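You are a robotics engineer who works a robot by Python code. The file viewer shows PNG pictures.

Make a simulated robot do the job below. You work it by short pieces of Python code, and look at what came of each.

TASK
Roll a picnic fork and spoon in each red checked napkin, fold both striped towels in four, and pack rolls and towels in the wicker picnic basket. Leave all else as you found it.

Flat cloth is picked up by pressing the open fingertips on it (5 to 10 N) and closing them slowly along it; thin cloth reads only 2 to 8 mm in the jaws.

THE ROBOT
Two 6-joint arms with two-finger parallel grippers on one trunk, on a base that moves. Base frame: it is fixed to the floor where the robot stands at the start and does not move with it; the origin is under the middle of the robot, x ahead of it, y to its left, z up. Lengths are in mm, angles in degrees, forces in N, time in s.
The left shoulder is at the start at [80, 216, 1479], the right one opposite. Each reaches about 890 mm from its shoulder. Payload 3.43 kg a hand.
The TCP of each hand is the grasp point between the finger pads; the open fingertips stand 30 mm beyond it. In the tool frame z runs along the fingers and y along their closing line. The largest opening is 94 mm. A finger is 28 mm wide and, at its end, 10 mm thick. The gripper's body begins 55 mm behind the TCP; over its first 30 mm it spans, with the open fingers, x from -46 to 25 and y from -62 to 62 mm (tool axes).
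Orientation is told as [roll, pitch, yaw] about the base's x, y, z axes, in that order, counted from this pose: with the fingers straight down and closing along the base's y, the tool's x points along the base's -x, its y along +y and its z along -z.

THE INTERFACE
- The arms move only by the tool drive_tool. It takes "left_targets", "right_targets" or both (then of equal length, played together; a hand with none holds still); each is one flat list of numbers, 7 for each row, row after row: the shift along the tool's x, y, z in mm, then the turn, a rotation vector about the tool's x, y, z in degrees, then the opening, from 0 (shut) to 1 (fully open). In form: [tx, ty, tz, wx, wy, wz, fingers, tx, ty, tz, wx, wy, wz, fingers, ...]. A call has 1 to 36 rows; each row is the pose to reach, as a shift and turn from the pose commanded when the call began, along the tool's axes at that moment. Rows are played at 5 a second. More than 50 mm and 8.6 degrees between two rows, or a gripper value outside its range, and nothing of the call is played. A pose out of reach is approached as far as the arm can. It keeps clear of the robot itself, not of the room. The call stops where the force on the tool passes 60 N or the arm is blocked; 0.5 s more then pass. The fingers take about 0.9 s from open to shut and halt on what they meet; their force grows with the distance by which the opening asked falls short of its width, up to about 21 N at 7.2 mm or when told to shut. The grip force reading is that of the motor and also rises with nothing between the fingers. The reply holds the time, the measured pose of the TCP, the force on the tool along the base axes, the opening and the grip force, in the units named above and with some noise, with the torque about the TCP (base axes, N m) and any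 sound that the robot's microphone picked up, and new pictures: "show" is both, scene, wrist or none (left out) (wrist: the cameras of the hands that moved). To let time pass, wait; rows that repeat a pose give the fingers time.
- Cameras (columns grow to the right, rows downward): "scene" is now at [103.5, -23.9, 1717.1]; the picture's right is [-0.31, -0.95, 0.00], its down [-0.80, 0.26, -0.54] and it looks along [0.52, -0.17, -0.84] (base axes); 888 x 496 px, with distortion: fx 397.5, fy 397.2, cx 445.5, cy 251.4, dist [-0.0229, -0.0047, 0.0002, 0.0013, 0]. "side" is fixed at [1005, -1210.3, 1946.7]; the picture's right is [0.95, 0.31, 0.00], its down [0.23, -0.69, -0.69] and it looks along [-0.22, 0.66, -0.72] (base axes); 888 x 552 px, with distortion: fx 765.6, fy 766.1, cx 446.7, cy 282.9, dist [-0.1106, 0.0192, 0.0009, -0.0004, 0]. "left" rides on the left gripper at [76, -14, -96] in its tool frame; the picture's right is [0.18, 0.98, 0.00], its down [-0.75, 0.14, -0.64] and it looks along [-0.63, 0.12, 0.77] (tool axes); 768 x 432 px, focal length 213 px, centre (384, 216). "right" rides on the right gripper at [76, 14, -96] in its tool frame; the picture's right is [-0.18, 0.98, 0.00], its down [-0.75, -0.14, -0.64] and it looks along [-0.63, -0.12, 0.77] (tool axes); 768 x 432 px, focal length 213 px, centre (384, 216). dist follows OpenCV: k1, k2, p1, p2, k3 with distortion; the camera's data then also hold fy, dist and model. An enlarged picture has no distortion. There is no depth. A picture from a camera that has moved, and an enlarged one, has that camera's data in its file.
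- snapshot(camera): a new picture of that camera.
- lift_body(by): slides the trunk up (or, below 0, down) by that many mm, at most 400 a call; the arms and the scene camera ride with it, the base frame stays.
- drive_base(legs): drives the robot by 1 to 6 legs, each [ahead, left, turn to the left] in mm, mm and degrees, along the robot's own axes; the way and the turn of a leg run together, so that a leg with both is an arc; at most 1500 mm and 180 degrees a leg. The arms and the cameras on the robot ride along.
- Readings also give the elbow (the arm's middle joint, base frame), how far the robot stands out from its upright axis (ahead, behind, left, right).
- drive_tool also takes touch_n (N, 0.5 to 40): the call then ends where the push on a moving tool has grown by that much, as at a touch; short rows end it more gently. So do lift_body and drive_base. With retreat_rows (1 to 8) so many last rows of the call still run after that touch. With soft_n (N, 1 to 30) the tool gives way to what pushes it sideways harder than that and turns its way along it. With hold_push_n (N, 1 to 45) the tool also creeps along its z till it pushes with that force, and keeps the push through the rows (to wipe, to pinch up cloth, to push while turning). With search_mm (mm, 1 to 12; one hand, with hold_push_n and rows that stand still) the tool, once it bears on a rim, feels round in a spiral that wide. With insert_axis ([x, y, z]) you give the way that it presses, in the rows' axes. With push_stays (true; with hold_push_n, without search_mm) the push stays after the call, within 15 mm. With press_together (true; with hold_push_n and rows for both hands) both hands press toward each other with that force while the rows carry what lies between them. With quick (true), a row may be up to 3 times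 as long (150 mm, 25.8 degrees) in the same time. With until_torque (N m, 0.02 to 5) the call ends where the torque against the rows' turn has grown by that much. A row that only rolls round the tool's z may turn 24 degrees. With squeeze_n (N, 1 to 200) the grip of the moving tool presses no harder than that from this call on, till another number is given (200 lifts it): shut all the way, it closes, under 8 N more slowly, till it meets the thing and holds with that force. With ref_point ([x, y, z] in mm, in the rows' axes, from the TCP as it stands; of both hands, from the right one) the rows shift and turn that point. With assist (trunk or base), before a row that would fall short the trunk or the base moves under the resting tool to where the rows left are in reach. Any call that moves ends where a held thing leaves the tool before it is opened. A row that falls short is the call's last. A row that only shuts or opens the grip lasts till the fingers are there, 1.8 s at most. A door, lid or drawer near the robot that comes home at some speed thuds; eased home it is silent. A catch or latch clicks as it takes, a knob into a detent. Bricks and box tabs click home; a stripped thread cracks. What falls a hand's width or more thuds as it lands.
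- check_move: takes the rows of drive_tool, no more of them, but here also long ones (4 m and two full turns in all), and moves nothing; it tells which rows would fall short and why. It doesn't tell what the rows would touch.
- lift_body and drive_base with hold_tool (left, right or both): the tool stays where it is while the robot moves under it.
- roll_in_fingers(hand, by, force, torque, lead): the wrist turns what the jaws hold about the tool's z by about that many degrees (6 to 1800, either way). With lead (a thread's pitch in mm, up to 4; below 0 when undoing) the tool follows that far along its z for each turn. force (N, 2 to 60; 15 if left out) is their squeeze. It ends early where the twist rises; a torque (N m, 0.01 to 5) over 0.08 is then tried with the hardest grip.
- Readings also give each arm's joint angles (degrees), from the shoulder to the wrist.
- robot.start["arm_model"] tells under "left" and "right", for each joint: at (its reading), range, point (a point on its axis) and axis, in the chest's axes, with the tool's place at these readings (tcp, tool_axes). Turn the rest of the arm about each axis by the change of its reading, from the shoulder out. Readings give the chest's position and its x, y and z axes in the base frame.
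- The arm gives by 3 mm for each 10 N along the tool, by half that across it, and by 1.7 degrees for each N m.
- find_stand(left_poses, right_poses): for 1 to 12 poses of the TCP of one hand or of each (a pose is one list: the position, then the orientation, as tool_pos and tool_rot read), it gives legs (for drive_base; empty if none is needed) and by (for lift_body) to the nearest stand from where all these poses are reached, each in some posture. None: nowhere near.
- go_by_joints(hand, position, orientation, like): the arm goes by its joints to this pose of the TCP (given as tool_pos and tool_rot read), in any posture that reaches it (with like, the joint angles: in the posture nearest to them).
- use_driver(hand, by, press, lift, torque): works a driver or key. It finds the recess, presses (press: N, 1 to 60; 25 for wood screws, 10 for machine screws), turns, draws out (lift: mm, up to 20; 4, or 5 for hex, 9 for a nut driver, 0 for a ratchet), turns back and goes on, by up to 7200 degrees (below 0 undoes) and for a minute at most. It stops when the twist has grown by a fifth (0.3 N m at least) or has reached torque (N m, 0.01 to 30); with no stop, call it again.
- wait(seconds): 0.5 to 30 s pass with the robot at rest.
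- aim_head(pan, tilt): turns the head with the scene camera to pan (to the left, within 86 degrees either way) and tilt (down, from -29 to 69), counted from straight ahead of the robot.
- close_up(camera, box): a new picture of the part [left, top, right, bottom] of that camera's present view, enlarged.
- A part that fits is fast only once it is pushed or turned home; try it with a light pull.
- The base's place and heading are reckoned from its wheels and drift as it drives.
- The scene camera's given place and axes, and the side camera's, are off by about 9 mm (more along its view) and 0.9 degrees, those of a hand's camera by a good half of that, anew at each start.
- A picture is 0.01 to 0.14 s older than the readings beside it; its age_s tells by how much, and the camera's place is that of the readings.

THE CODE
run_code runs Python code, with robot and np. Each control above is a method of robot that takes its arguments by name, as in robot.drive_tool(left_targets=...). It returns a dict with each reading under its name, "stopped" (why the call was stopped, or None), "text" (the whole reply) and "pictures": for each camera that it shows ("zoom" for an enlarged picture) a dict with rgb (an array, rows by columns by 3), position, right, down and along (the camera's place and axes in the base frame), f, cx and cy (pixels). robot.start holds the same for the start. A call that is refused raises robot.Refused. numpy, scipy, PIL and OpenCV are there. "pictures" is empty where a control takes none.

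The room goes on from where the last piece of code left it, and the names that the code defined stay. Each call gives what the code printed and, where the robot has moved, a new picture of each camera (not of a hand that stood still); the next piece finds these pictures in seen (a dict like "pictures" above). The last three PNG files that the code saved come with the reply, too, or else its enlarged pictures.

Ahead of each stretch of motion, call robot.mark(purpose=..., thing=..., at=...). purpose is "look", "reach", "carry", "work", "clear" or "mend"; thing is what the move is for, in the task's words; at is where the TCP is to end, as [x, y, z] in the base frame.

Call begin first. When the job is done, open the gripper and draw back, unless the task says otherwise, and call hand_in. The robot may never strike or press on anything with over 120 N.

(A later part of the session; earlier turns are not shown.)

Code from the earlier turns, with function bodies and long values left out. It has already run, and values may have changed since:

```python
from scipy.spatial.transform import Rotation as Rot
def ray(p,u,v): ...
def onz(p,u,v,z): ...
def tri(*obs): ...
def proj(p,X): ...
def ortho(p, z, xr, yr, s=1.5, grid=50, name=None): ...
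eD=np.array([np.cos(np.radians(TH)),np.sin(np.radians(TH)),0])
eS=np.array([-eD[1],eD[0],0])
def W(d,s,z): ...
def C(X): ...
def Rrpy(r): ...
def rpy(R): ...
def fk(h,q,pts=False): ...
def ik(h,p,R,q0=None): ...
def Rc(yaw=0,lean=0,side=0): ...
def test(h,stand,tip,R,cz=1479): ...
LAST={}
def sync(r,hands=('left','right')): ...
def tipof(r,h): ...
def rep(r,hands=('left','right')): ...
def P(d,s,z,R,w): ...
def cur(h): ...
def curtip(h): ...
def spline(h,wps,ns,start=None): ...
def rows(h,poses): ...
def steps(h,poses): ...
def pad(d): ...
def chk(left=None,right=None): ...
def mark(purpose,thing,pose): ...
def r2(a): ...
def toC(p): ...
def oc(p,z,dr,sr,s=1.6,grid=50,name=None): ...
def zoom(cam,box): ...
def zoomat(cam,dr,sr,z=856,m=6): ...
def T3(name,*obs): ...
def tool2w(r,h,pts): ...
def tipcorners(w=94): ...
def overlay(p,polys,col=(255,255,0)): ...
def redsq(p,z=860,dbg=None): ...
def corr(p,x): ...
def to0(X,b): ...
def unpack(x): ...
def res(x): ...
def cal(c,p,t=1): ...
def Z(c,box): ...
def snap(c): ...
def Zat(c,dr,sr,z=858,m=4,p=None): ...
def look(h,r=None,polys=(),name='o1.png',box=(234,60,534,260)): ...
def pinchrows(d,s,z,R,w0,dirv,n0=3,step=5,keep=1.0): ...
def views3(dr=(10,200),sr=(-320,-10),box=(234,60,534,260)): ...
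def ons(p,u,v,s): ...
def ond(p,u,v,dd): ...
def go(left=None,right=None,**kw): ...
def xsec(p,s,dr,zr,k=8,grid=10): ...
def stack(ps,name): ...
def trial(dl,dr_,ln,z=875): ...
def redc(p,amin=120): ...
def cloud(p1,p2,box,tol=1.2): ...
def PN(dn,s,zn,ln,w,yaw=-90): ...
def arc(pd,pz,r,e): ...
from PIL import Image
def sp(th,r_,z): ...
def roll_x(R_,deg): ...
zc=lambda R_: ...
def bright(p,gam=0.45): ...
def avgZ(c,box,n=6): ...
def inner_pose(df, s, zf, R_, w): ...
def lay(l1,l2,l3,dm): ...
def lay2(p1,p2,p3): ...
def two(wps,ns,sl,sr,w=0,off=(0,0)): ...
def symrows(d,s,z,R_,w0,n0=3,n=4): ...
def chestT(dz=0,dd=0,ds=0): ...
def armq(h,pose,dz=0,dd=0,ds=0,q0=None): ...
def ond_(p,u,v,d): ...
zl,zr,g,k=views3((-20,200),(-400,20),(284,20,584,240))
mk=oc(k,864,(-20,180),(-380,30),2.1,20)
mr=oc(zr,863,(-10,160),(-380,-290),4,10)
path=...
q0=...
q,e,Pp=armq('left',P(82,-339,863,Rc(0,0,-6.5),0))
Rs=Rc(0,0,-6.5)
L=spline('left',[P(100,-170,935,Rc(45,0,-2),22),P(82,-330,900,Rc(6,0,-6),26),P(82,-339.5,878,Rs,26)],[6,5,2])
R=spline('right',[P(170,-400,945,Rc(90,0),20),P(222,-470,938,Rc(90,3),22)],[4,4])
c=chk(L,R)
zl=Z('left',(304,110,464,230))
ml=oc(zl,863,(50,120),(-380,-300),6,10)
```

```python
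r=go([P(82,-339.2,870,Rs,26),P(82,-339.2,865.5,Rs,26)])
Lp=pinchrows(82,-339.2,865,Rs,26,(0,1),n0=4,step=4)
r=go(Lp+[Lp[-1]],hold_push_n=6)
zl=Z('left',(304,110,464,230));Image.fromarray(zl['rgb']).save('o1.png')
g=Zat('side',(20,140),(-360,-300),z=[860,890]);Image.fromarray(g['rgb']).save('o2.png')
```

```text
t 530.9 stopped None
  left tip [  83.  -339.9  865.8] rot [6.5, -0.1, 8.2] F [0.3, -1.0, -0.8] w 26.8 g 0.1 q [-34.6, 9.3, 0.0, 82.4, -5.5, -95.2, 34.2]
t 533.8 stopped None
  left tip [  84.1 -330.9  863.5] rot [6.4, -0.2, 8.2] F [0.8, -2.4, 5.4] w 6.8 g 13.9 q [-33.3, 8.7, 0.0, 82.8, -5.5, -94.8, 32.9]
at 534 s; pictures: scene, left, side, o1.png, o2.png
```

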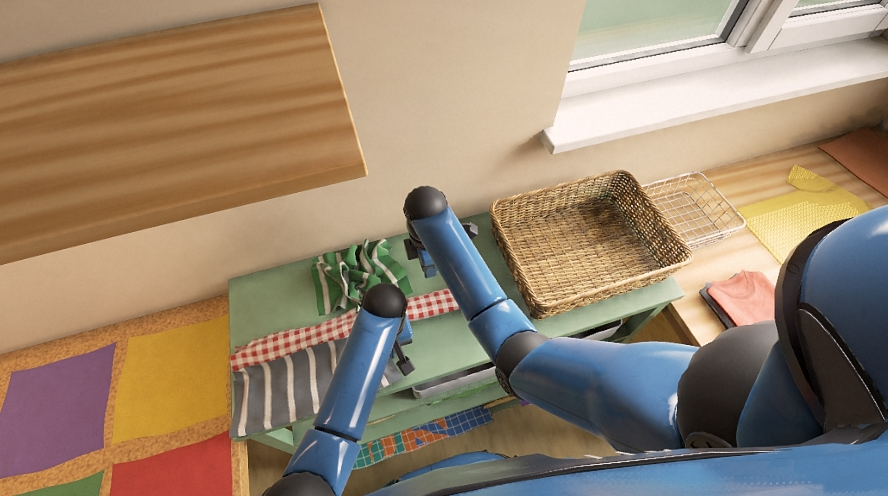

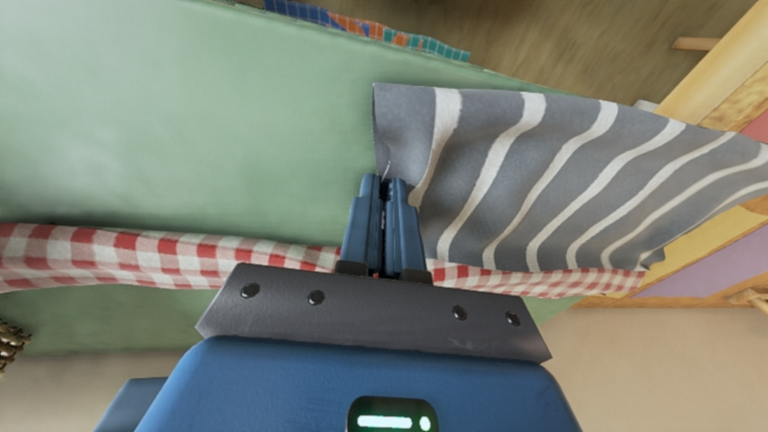

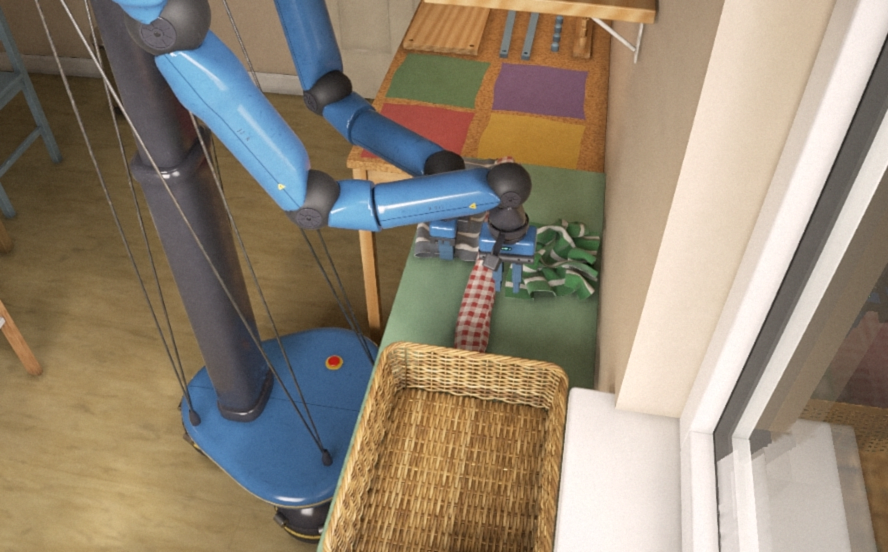

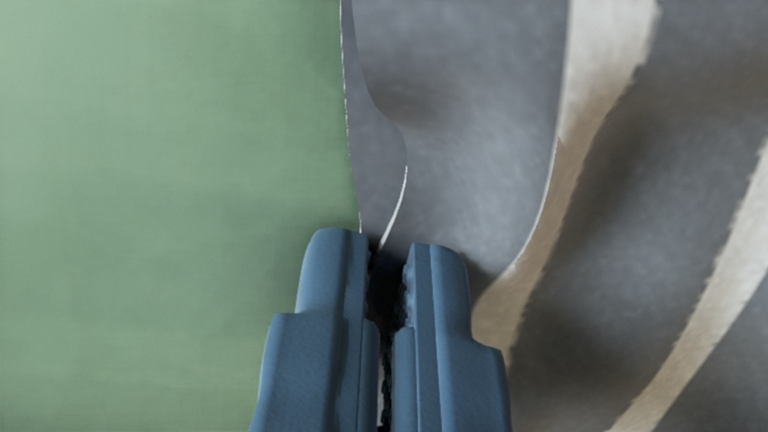

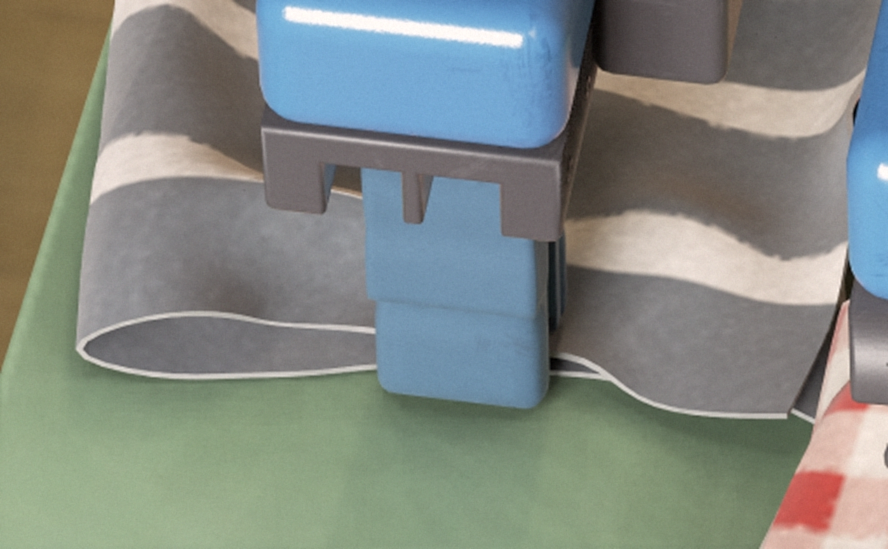

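```python
L=spline('left',[P(82,-327,872,Rc(0,0,-6),0),P(82,-315,898,Rc(0,0,-4),0)],[2,2])
mark('work','grey striped towel: fold in four',P(82,-21,875,Rc(0,0,35),0))
r=go(L)
zl=Z('left',(304,60,464,230));Image.fromarray(zl['rgb']).save('o1.png')
g=Zat('side',(10,150),(-360,-280),z=[860,900]);Image.fromarray(g['rgb']).save('o2.png')
```

```text
t 535.1 stopped None
  left tip [  81.1 -314.7  898.3] rot [4.2, 0.5, 7.7] F [-0.5, -0.3, -2.2] w 2.0 g 20.9 q [-30.4, 6.2, 0.0, 92.3, -3.5, -101.0, 29.2]
at 535 s; pictures: scene, left, side, o1.png, o2.png
```

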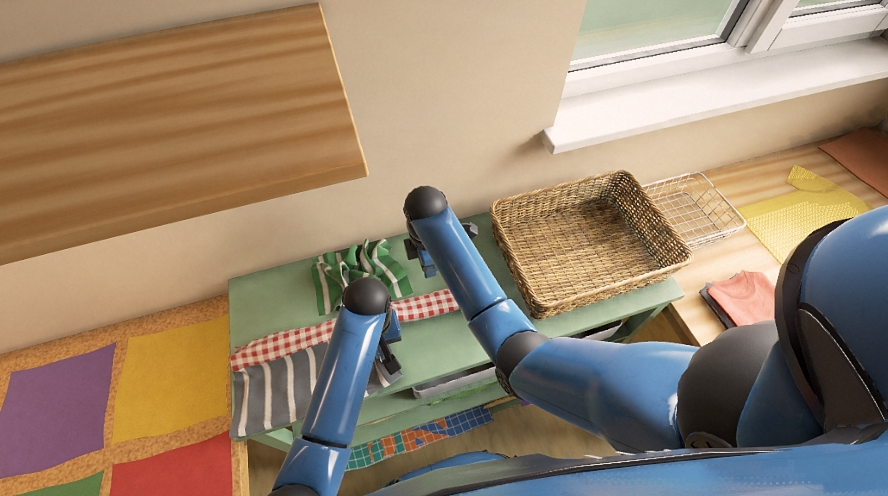

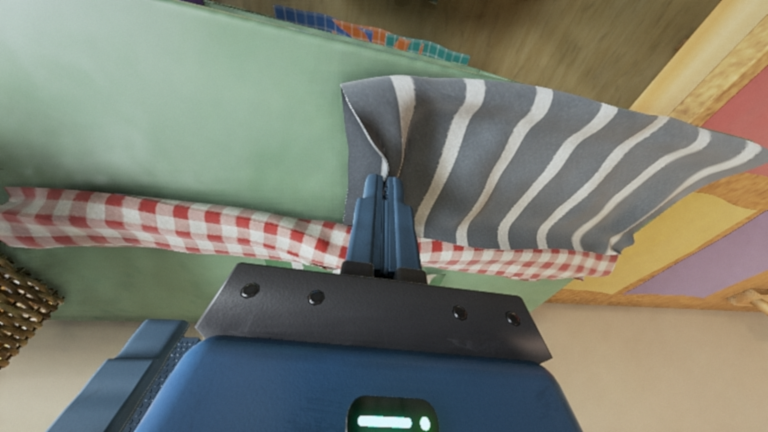

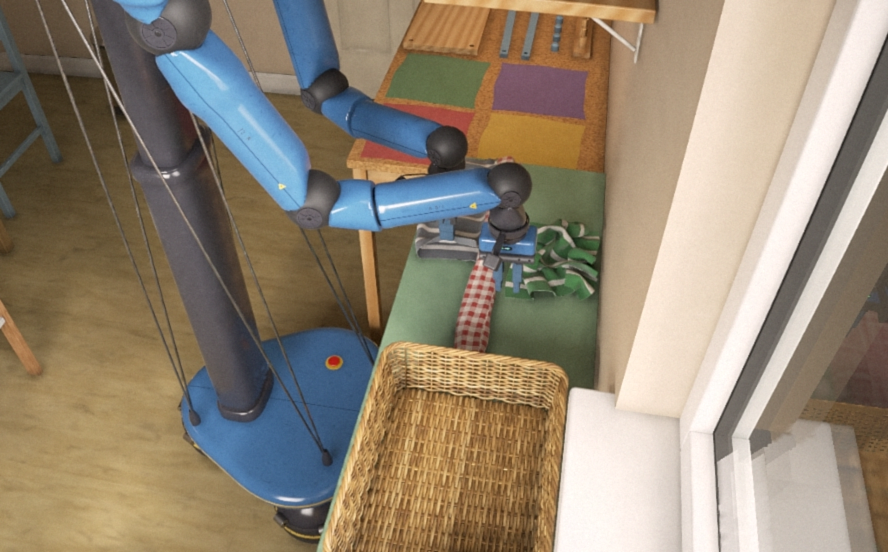

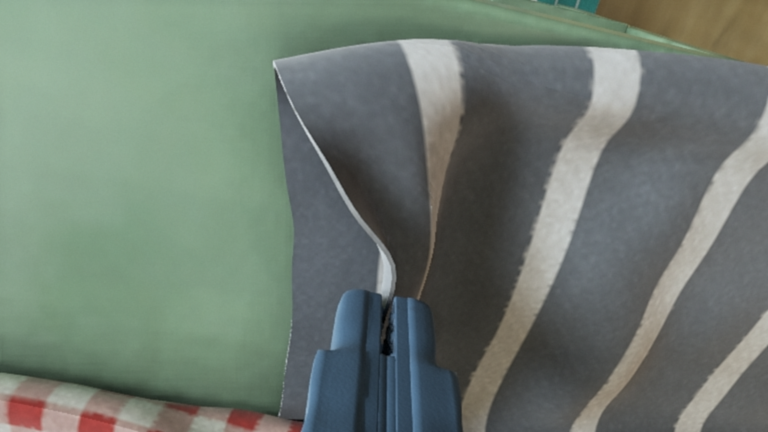

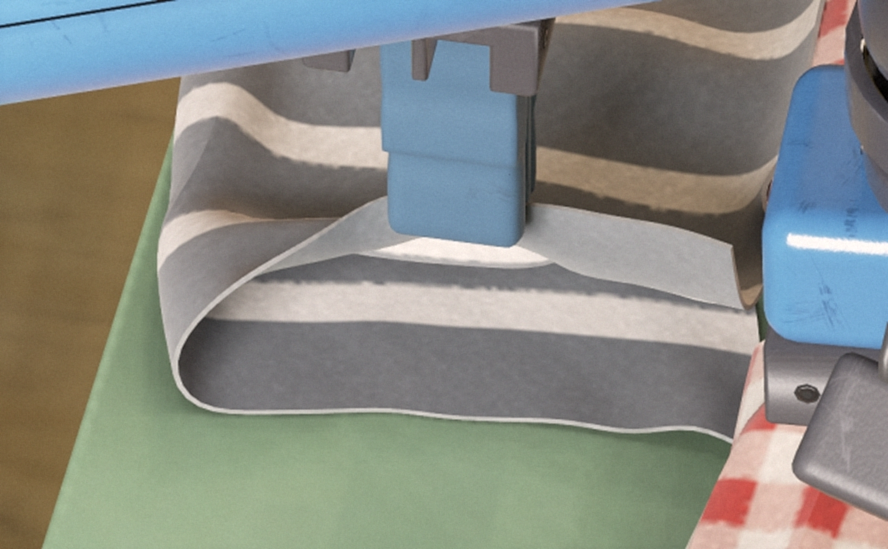

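```python
print('bottom edge',[C(onz(zl,u,v,861.5)).round(1) for u,v in [(280,130),(293,235),(292,300),(283,400)]])
print('bottom edge side',[C(onz(g,u,v,861.5)).round(1) for u,v in [(220,411),(380,411),(500,419),(630,431),(730,440)]])
print('stripe',[C(onz(g,u,v,861.5)).round(1) for u,v in [(380,322),(500,327)]])
print({k_:LAST[k_] for k_ in LAST if 'torque' in k_})
T3('top edge near grip',(zl,392,262),(g,385,200))
```

```text
bottom edge [array([  42.6, -347.2,  861.5]), array([  71.9, -341.2,  861.5]), array([  94.7, -339.6,  861.5]), array([ 139.2, -339.4,  861.5])]
bottom edge side [array([  34.9, -351.7,  861.5]), array([  68.7, -345.5,  861.5]), array([  94.5, -343.2,  861.5]), array([ 122.6, -341.8,  861.5]), array([ 144.1, -340.6,  861.5])]
stripe [array([  63.6, -318.3,  861.5]), array([  89.5, -315.1,  861.5])]
{}
top edge near grip [  62.8 -313.5  892. ] [1.4, 1.4]
at 535 s; pictures: none, as the robot has not moved
```

```python
print(LAST['text'])
```

```text
time_s: 535.1
left_tool_pos: [658.3, -132.4, 928.2]
left_tool_rot: [4.2, 0.5, 7.7]
left_ft_force: [-0.5, -0.3, -2.2]
left_moment: [-0.18, -0.06, -0.06]
left_width: 2.0
left_grasp_force: 20.9
left_joint angles: [-30.4, 6.2, 0.0, 92.3, -3.5, -101.0, 29.2]
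left_elbow: [366.0, -27.0, 1123.0]
right_tool_pos: [816.3, -265.2, 968.1]
right_tool_rot: [-3.0, -0.2, 97.8]
right_ft_force: [-0.6, -0.9, -0.9]
right_moment: [-0.11, 0.01, -0.04]
right_width: 22.0
right_grasp_force: 0.1
right_joint angles: [-11.1, 19.6, 0.0, 81.2, -0.4, -97.9, -78.5]
right_elbow: [505.0, -373.0, 1150.0]
left joints allow a turn about the tool's z of: [200.0, -140.0]
trunk travel left (down, up): [-810.0, 30.0]
robot x, y, heading: [247.9, -222.4, 8.0]
stands out: [600.0, 400.0, 360.0, 370.0]
chest position: [247.4, -223.0, 1478.7]
chest axes: [[0.9896, 0.1438, -0.0002], [-0.1438, 0.9896, -0.0001], [0.0002, 0.0001, 1.0]]
head pan, tilt: [-18.0, 57.1]
at 535 s; pictures: none, as the robot has not moved
```

```python
Rs=Rc(0,0,-4.6)
L=spline('left',[P(82,-331,870,Rs,0)],[3])+[P(82,-331,870,Rs,27),P(82,-331.5,866.5,Rs,27),P(82,-331.5,866.5,Rs,27),P(82,-331.5,866.5,Rs,27)]
mark('mend','grey striped towel: take both layers of the right end',L[-1])
r=go(L);m0=np.array(r['left_moment']);f0=np.array(r['left_ft_force']);print(m0)
zl=Z('left',(324,120,444,220));Image.fromarray(bright(zl,0.7)).save('o1.png')
g=Zat('side',(10,150),(-360,-280),z=[860,900]);Image.fromarray(g['rgb']).save('o2.png')
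```

```text
t 537.2 stopped None
  left tip [  80.7 -331.8  866.5] rot [4.8, 0.3, 7.7] F [-0.3, -0.3, -0.4] w 26.9 g 0.1 q [-32.8, 7.8, 0.0, 84.6, -3.9, -95.2, 32.0]
[-0.  -0.1  0.1]
at 537 s; pictures: scene, left, side, o1.png, o2.png
```

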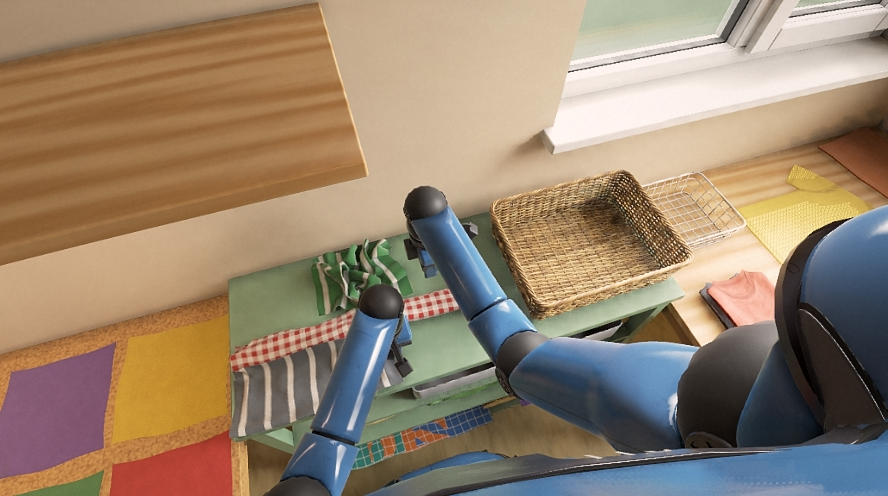

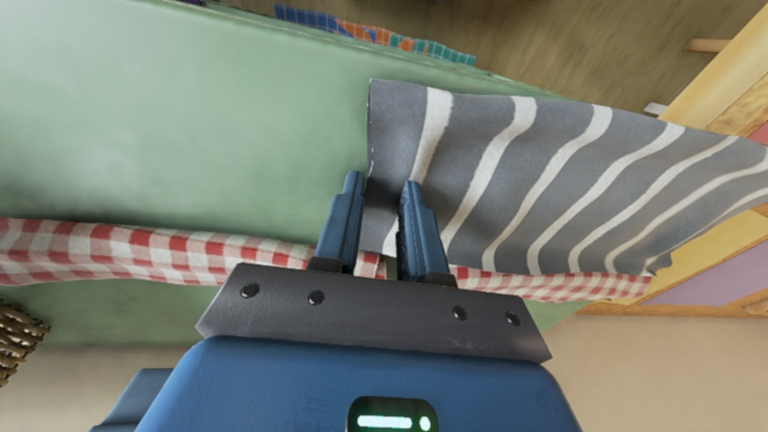

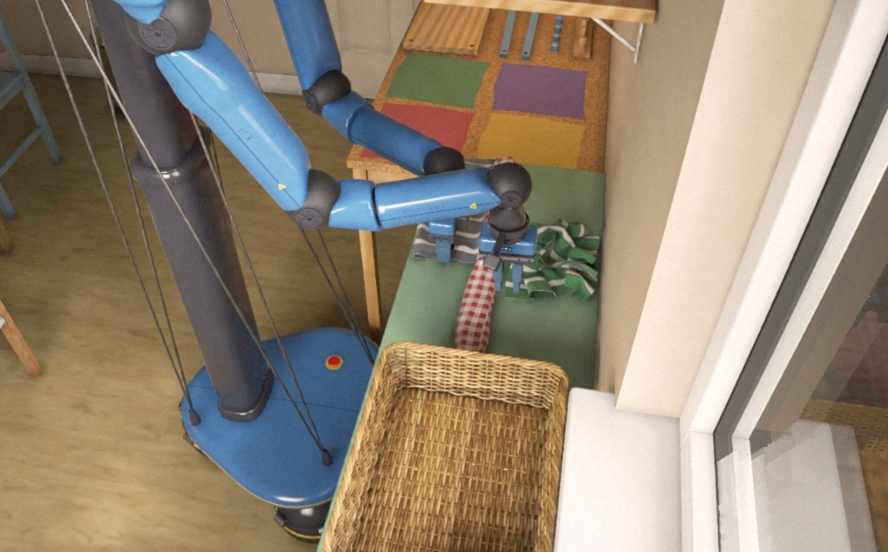

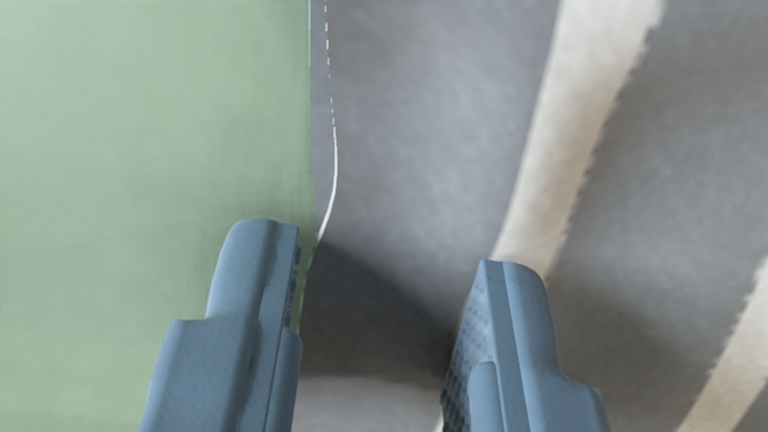

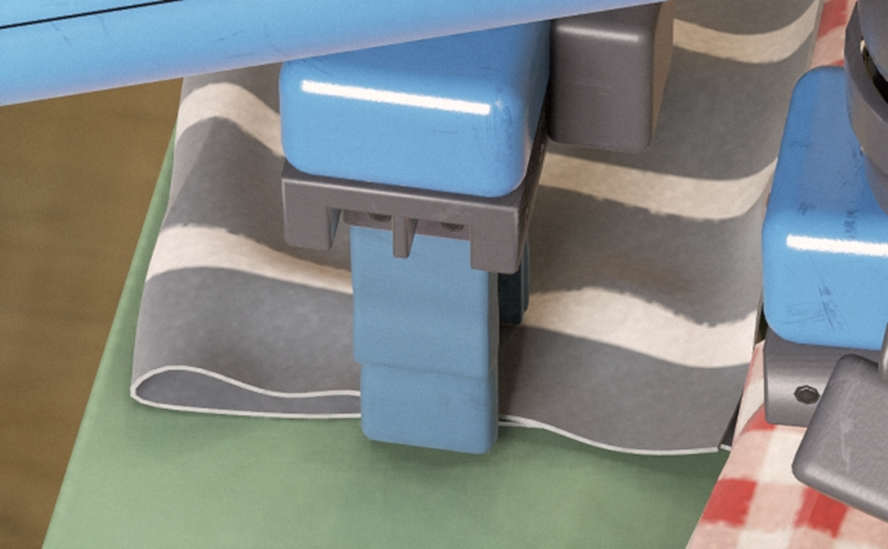

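```python
print(r['left_moment'])
r=go([P(82,-333,866,Rs,27)]*6,hold_push_n=8)
print(r['left_moment'],tipof(r,'left'))
m=np.array(r['left_moment'])-m0;f=np.array(r['left_ft_force'])-f0
print('M about d',round(m@eD,3),'F',(round(f@eD,2),round(f@eS,2),round(f[2],2)))
zl=Z('left',(324,120,444,220));Image.fromarray(bright(zl,0.7)).save('o1.png')
```

```text
[-0.03, -0.12, 0.12]
t 538.6 stopped None
  left tip [  80.8 -332.7  861.6] rot [4.5, 0.2, 7.7] F [-2.9, -0.8, 7.7] w 26.7 g 0.0 q [-32.7, 7.9, 0.0, 83.5, -3.7, -94.0, 32.0]
[0.05, -0.24, -0.03] [  80.8 -332.7  861.6]
M about d 0.063 F (np.float64(-2.64), np.float64(-0.14), np.float64(8.1))
at 539 s; pictures: scene, left, side, o1.png
```

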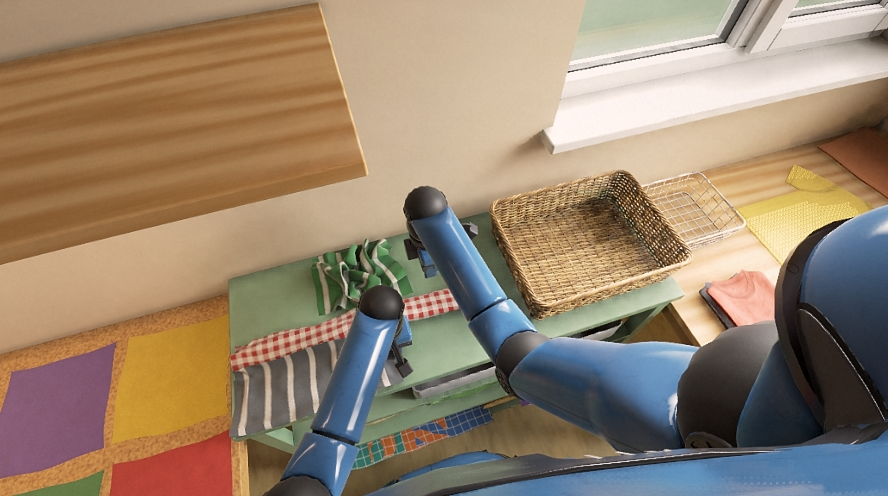

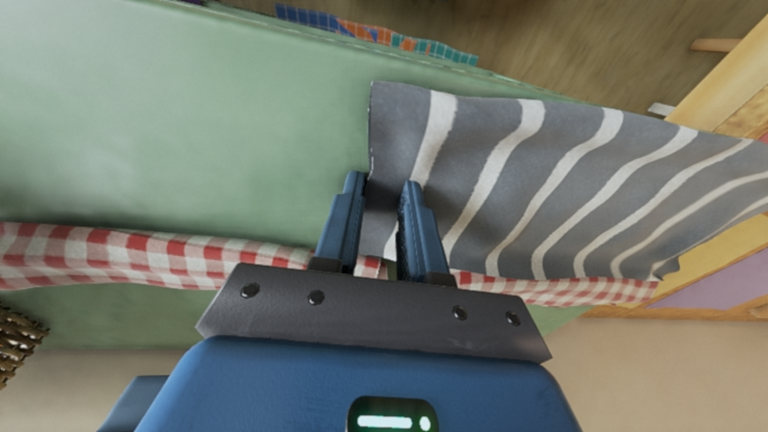

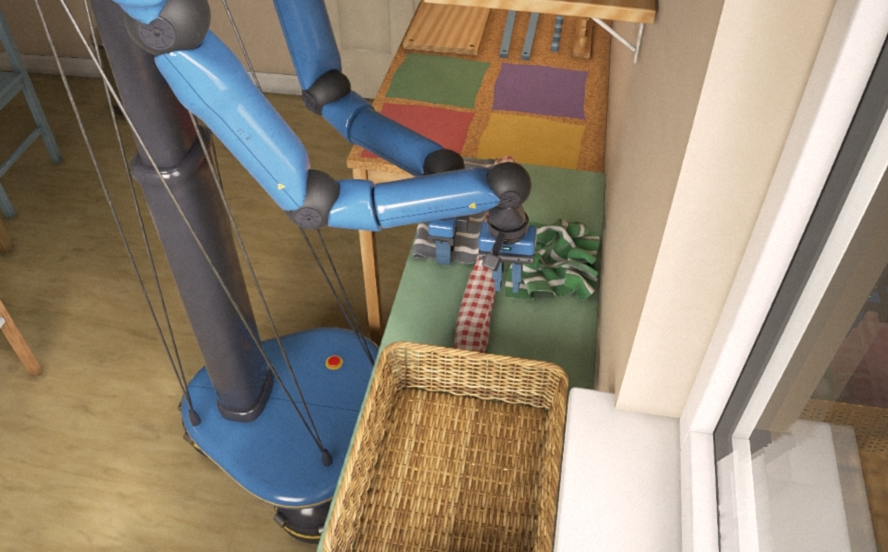

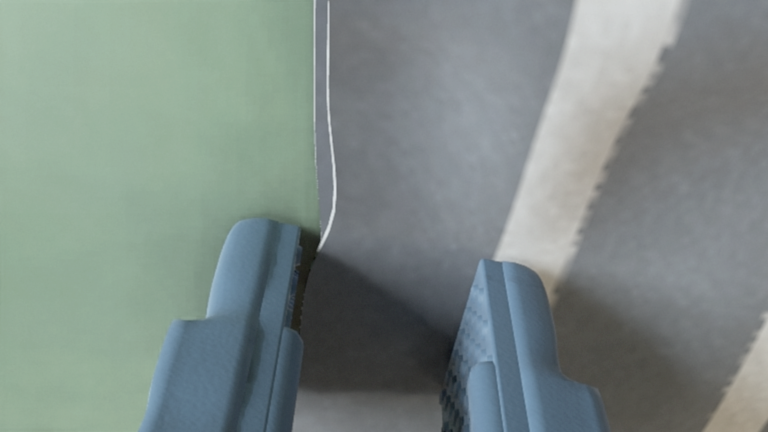

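```python
def scoop_rows(h,yaw,sgn,w0,th0,T=2.4,step=4,n0=2):
    """sgn=+1: scoop toward +s (outer finger on the right). keeps the inner finger's tip edge where it is commanded now"""
    c=curtip(h);s_in=c[1]+sgn*w0/2*np.cos(np.radians(th0));z_in=c[2]+w0/2*np.sin(np.radians(th0))
    ws=[w0]*n0+list(np.arange(w0-step,9,-step))+[0,0,0];out=[];prev=w0
    for i,w in enumerate(ws):
        we=max((prev+w)/2 if w>0 else prev-step,7.);prev=max(w,7.) if w>0 else we
        th=min(9.,max(th0,np.degrees(np.arcsin(T/(we+5)))))
        out.append(P(c[0]+0.01*i,s_in-sgn*we/2*np.cos(np.radians(th)),z_in-we/2*np.sin(np.radians(th)),Rc(yaw,0,-sgn*th),w))
    return out
Lp=scoop_rows('left',0,1,27,4.6)
print([(C(p[0]+30*p[1][:,2]).round(1),p[2]) for p in Lp])
r=go(Lp,hold_push_n=8)
zl=Z('left',(324,120,444,220));Image.fromarray(bright(zl,0.7)).save('o1.png')
g=Zat('side',(10,150),(-360,-280),z=[860,900]);Image.fromarray(g['rgb']).save('o2.png')
```

```text
[(array([  82.4, -332.5,  856.8]), 27.0), (array([  82.4, -332.5,  856.8]), 27.0), (array([  82.4, -331.5,  856.9]), 23.0), (array([  82.4, -329.5,  856.9]), 19.0), (array([  82.5, -327.5,  857. ]), 15.0), (array([  82.5, -325.5,  857. ]), 11.0), (array([  82.5, -322.5,  857.3]), 0.0), (array([  82.5, -322.5,  857.3]), 0.0), (array([  82.5, -322.5,  857.3]), 0.0)]
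t 541.1 stopped None
  left tip [  82.1 -323.9  862.2] rot [8.7, -0.3, 7.8] F [0.6, -3.2, 8.6] w 10.1 g 20.4 q [-33.8, 8.5, 0.0, 82.5, -7.5, -95.5, 32.9]
at 541 s; pictures: scene, left, side, o1.png, o2.png
```

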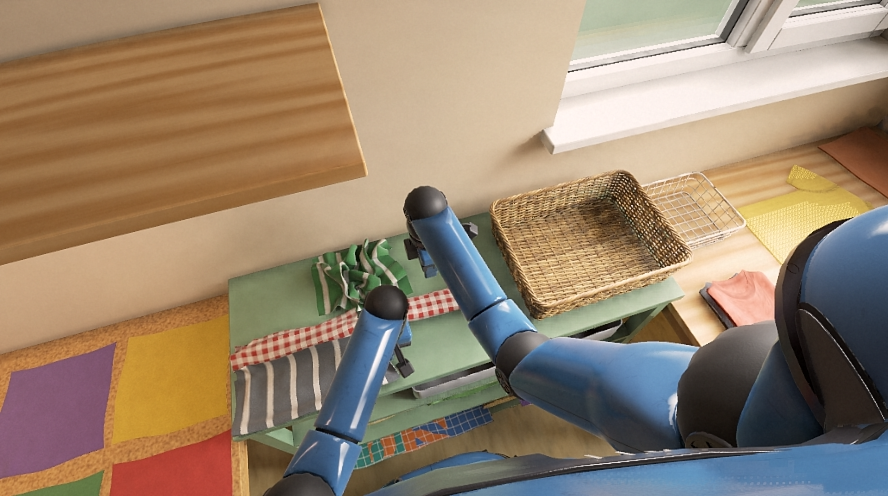

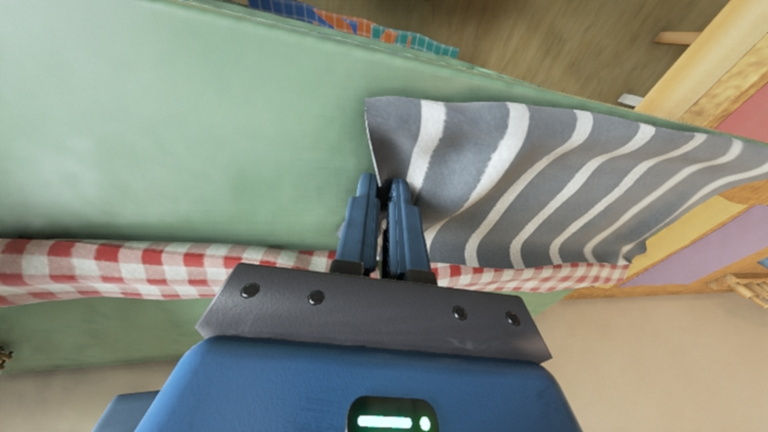

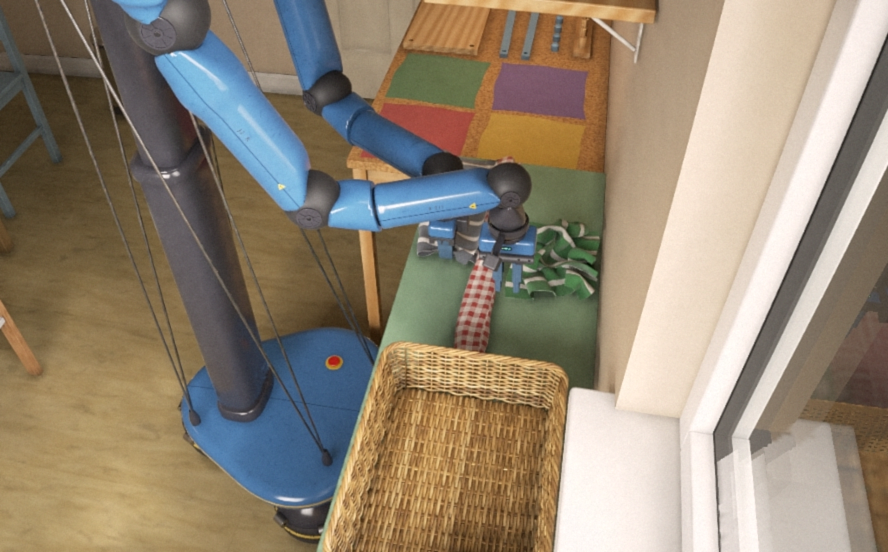

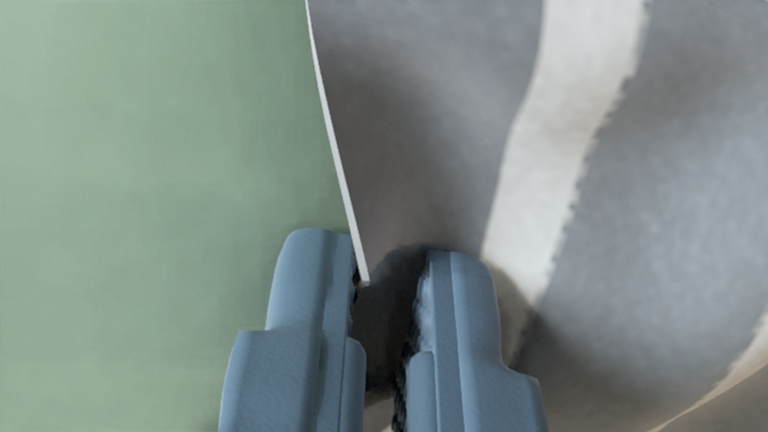

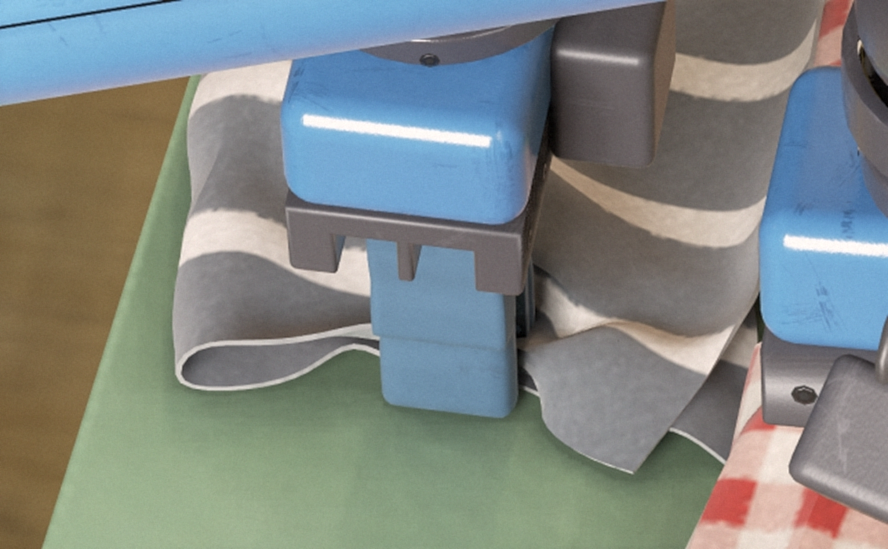

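```python
L=spline('left',[P(82,-321,872,Rc(0,0,-8),0),P(82,-308,900,Rc(0,0,-4),0)],[2,2])
mark('work','grey striped towel: fold in four',P(82,-21,875,Rc(0,0,35),0))
r=go(L)
zl=Z('left',(304,60,464,230));Image.fromarray(zl['rgb']).save('o1.png')
g=Zat('side',(10,150),(-360,-280),z=[860,900]);Image.fromarray(g['rgb']).save('o2.png')
```

```text
t 542.4 stopped None
  left tip [  81.  -308.3  901.7] rot [4.5, 0.4, 7.8] F [0.8, -0.7, -1.4] w 2.7 g 5.2 q [-29.8, 5.8, 0.0, 93.4, -3.8, -101.7, 28.6]
at 542 s; pictures: scene, left, side, o1.png, o2.png
```

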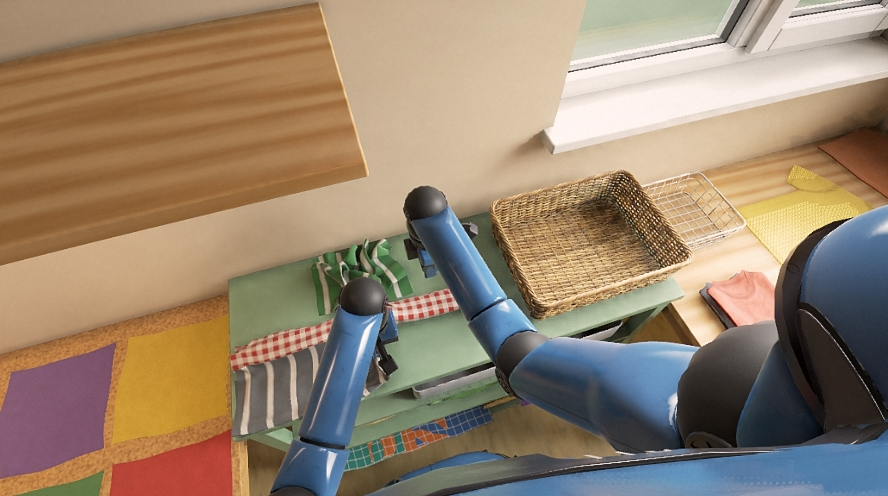

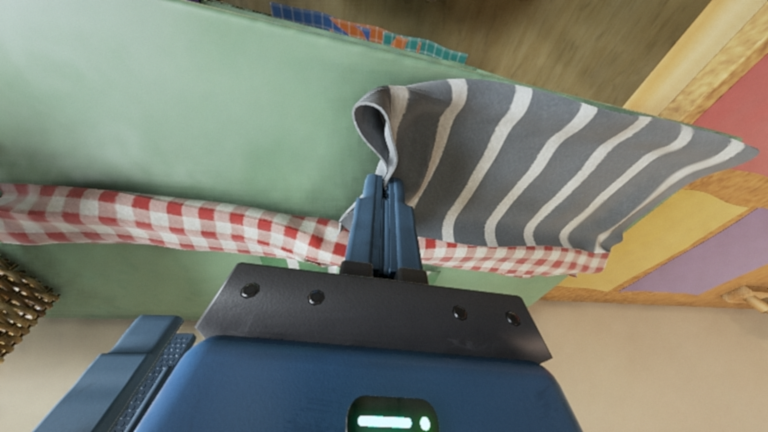

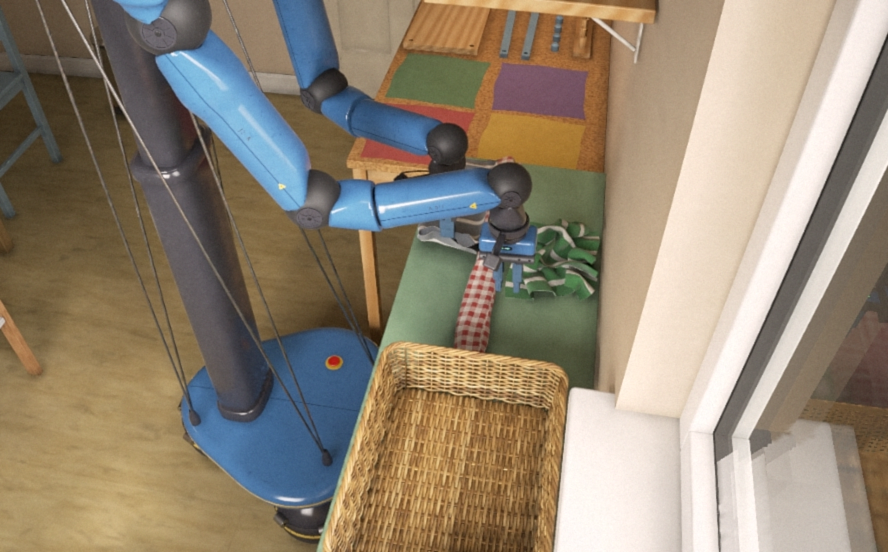

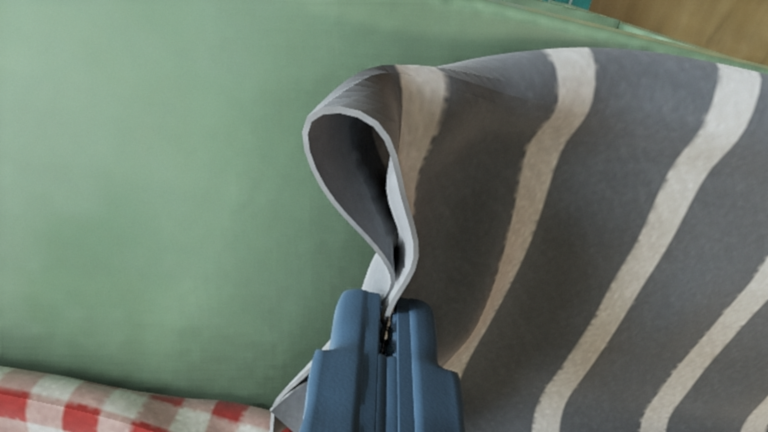

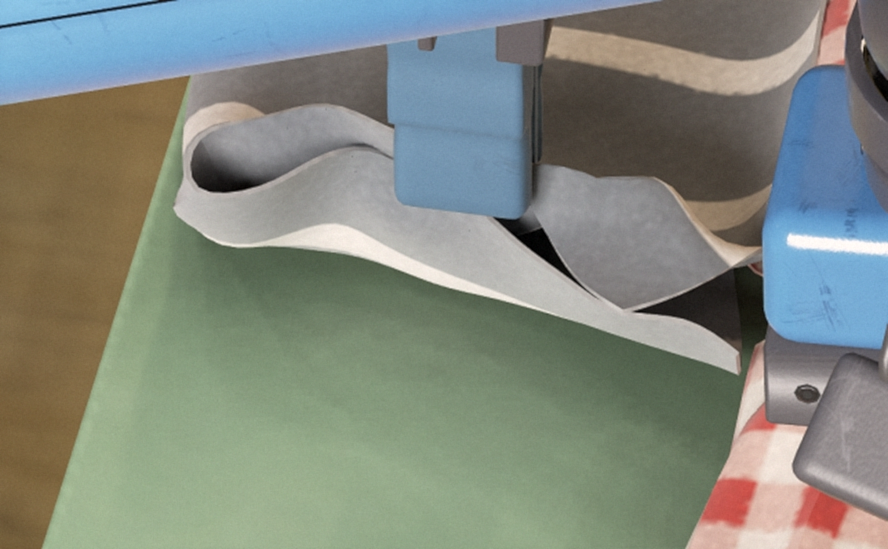

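```python
path=[(-255,962,2,2),(-178,1006,8,10),(-112,966,3,20),(-62,918,0,28)]
L=spline('left',[P(80,s_,z_,Rc(0,ln,sd),0) for s_,z_,ln,sd in path],[4,4,4,3])
c=chk(L)
if 'every row' in c['text']: r=go(L)
zl=Z('left',(184,20,584,260));Image.fromarray(zl['rgb']).save('o1.png')
g=Zat('side',(0,150),(-220,10),z=[860,930]);Image.fromarray(g['rgb']).save('o2.png')
k=Zat('scene',(0,150),(-220,10),z=[860,930]);Image.fromarray(k['rgb']).save('o3.png')
```

```text
{'left': (15, (np.float64(25.8), np.float64(2.8)))} every row is in reach
t 546.1 stopped None
  left tip [ 80.  -62.4 921.7] rot [-27.5, 0.3, 7.6] F [1.8, 1.0, -1.5] w 2.7 g 5.1 q [27.5, 4.7, 0.0, 93.6, 25.7, -110.4, -21.6]
at 546 s; pictures: scene, left, side, o1.png, o2.png, o3.png
```

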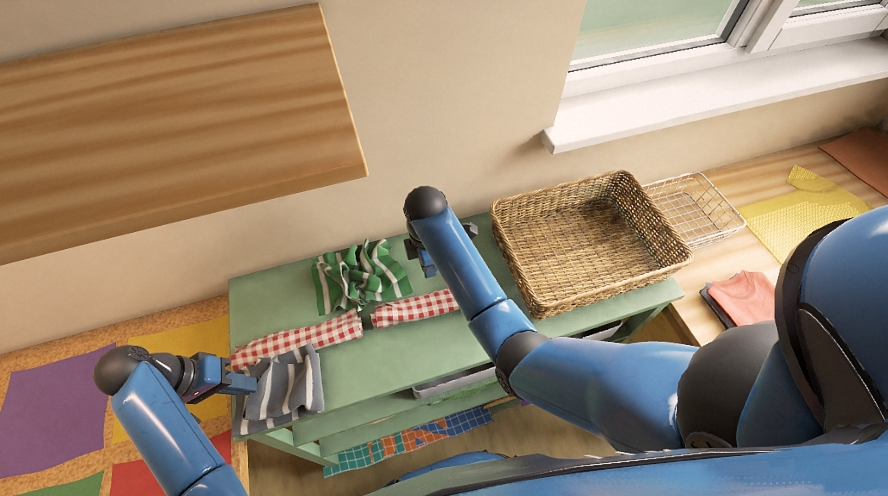

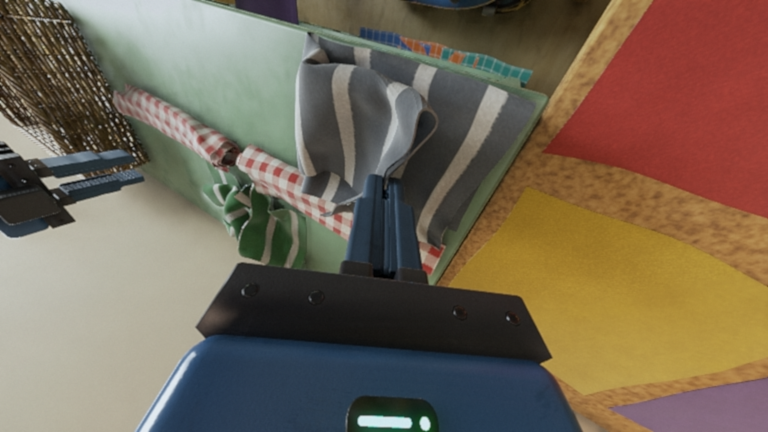

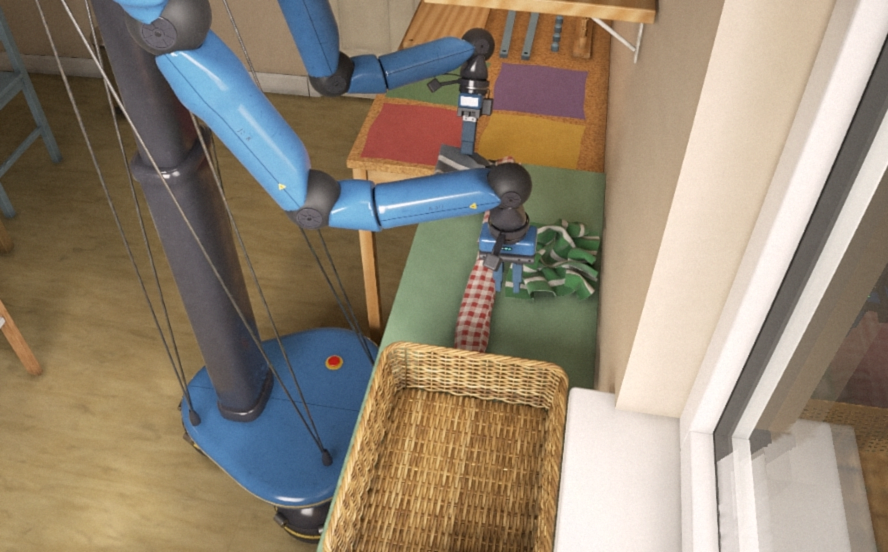

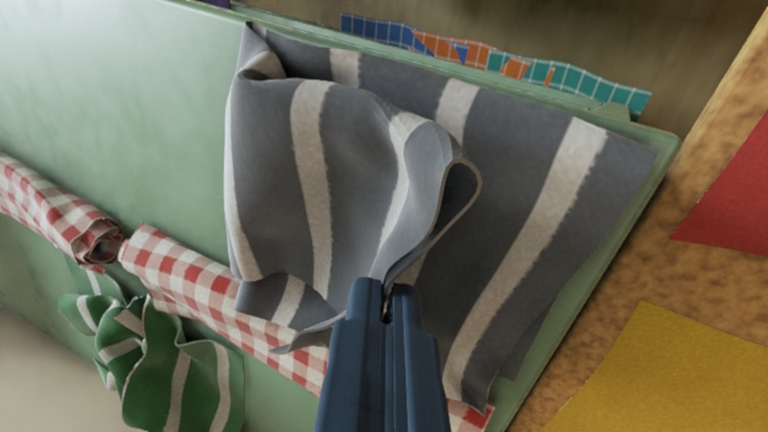

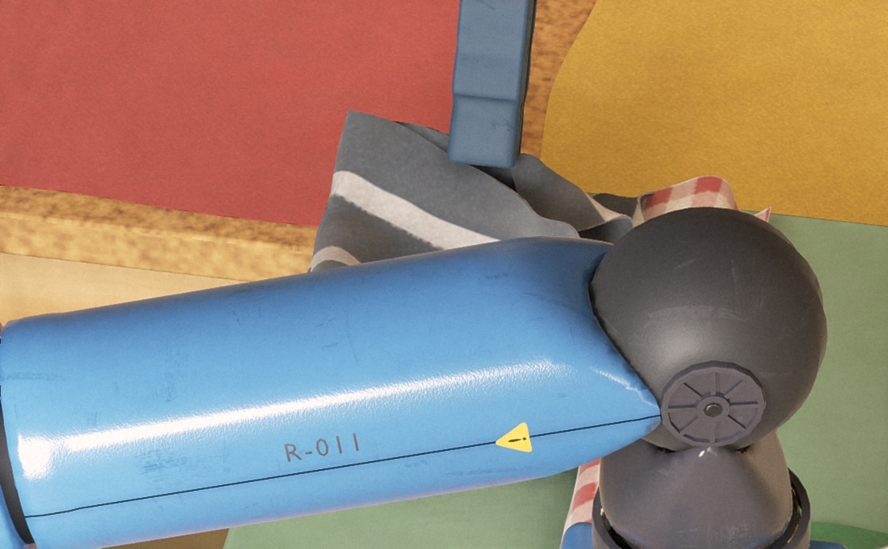

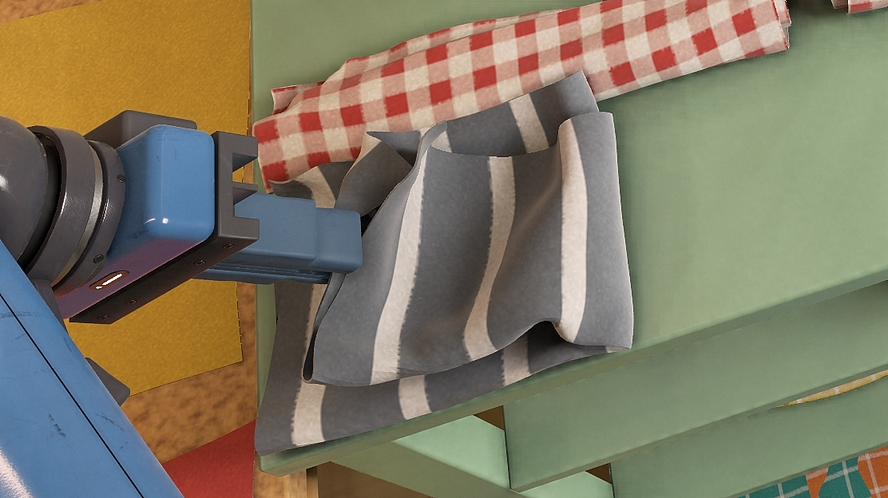

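```python
def Ryaw(a,R_): return Rot.from_euler('z',a,degrees=True).as_matrix()@R_
L=spline('left',[P(75,-30,893,Ryaw(7,Rc(0,0,33)),0),P(72,-12,878,Ryaw(11,Rc(0,0,36)),0)],[3,3])
c=chk(L)
if 'every row' in c['text']: r=go(L)
zl=Z('left',(184,20,584,260));Image.fromarray(zl['rgb']).save('o1.png')
k=Zat('scene',(0,150),(-220,10),z=[860,900]);Image.fromarray(k['rgb']).save('o3.png')
```

```text
{'left': (6, (np.float64(16.7), np.float64(2.9)))} every row is in reach
t 547.8 stopped None
  left tip [ 71.7 -11.7 882.6] rot [-35.2, -0.1, 18.8] F [1.3, 2.2, -0.1] w 2.7 g 4.4 q [39.5, 7.3, 0.0, 80.5, 31.4, -104.2, -25.6]
at 548 s; pictures: scene, left, side, o1.png, o3.png
```

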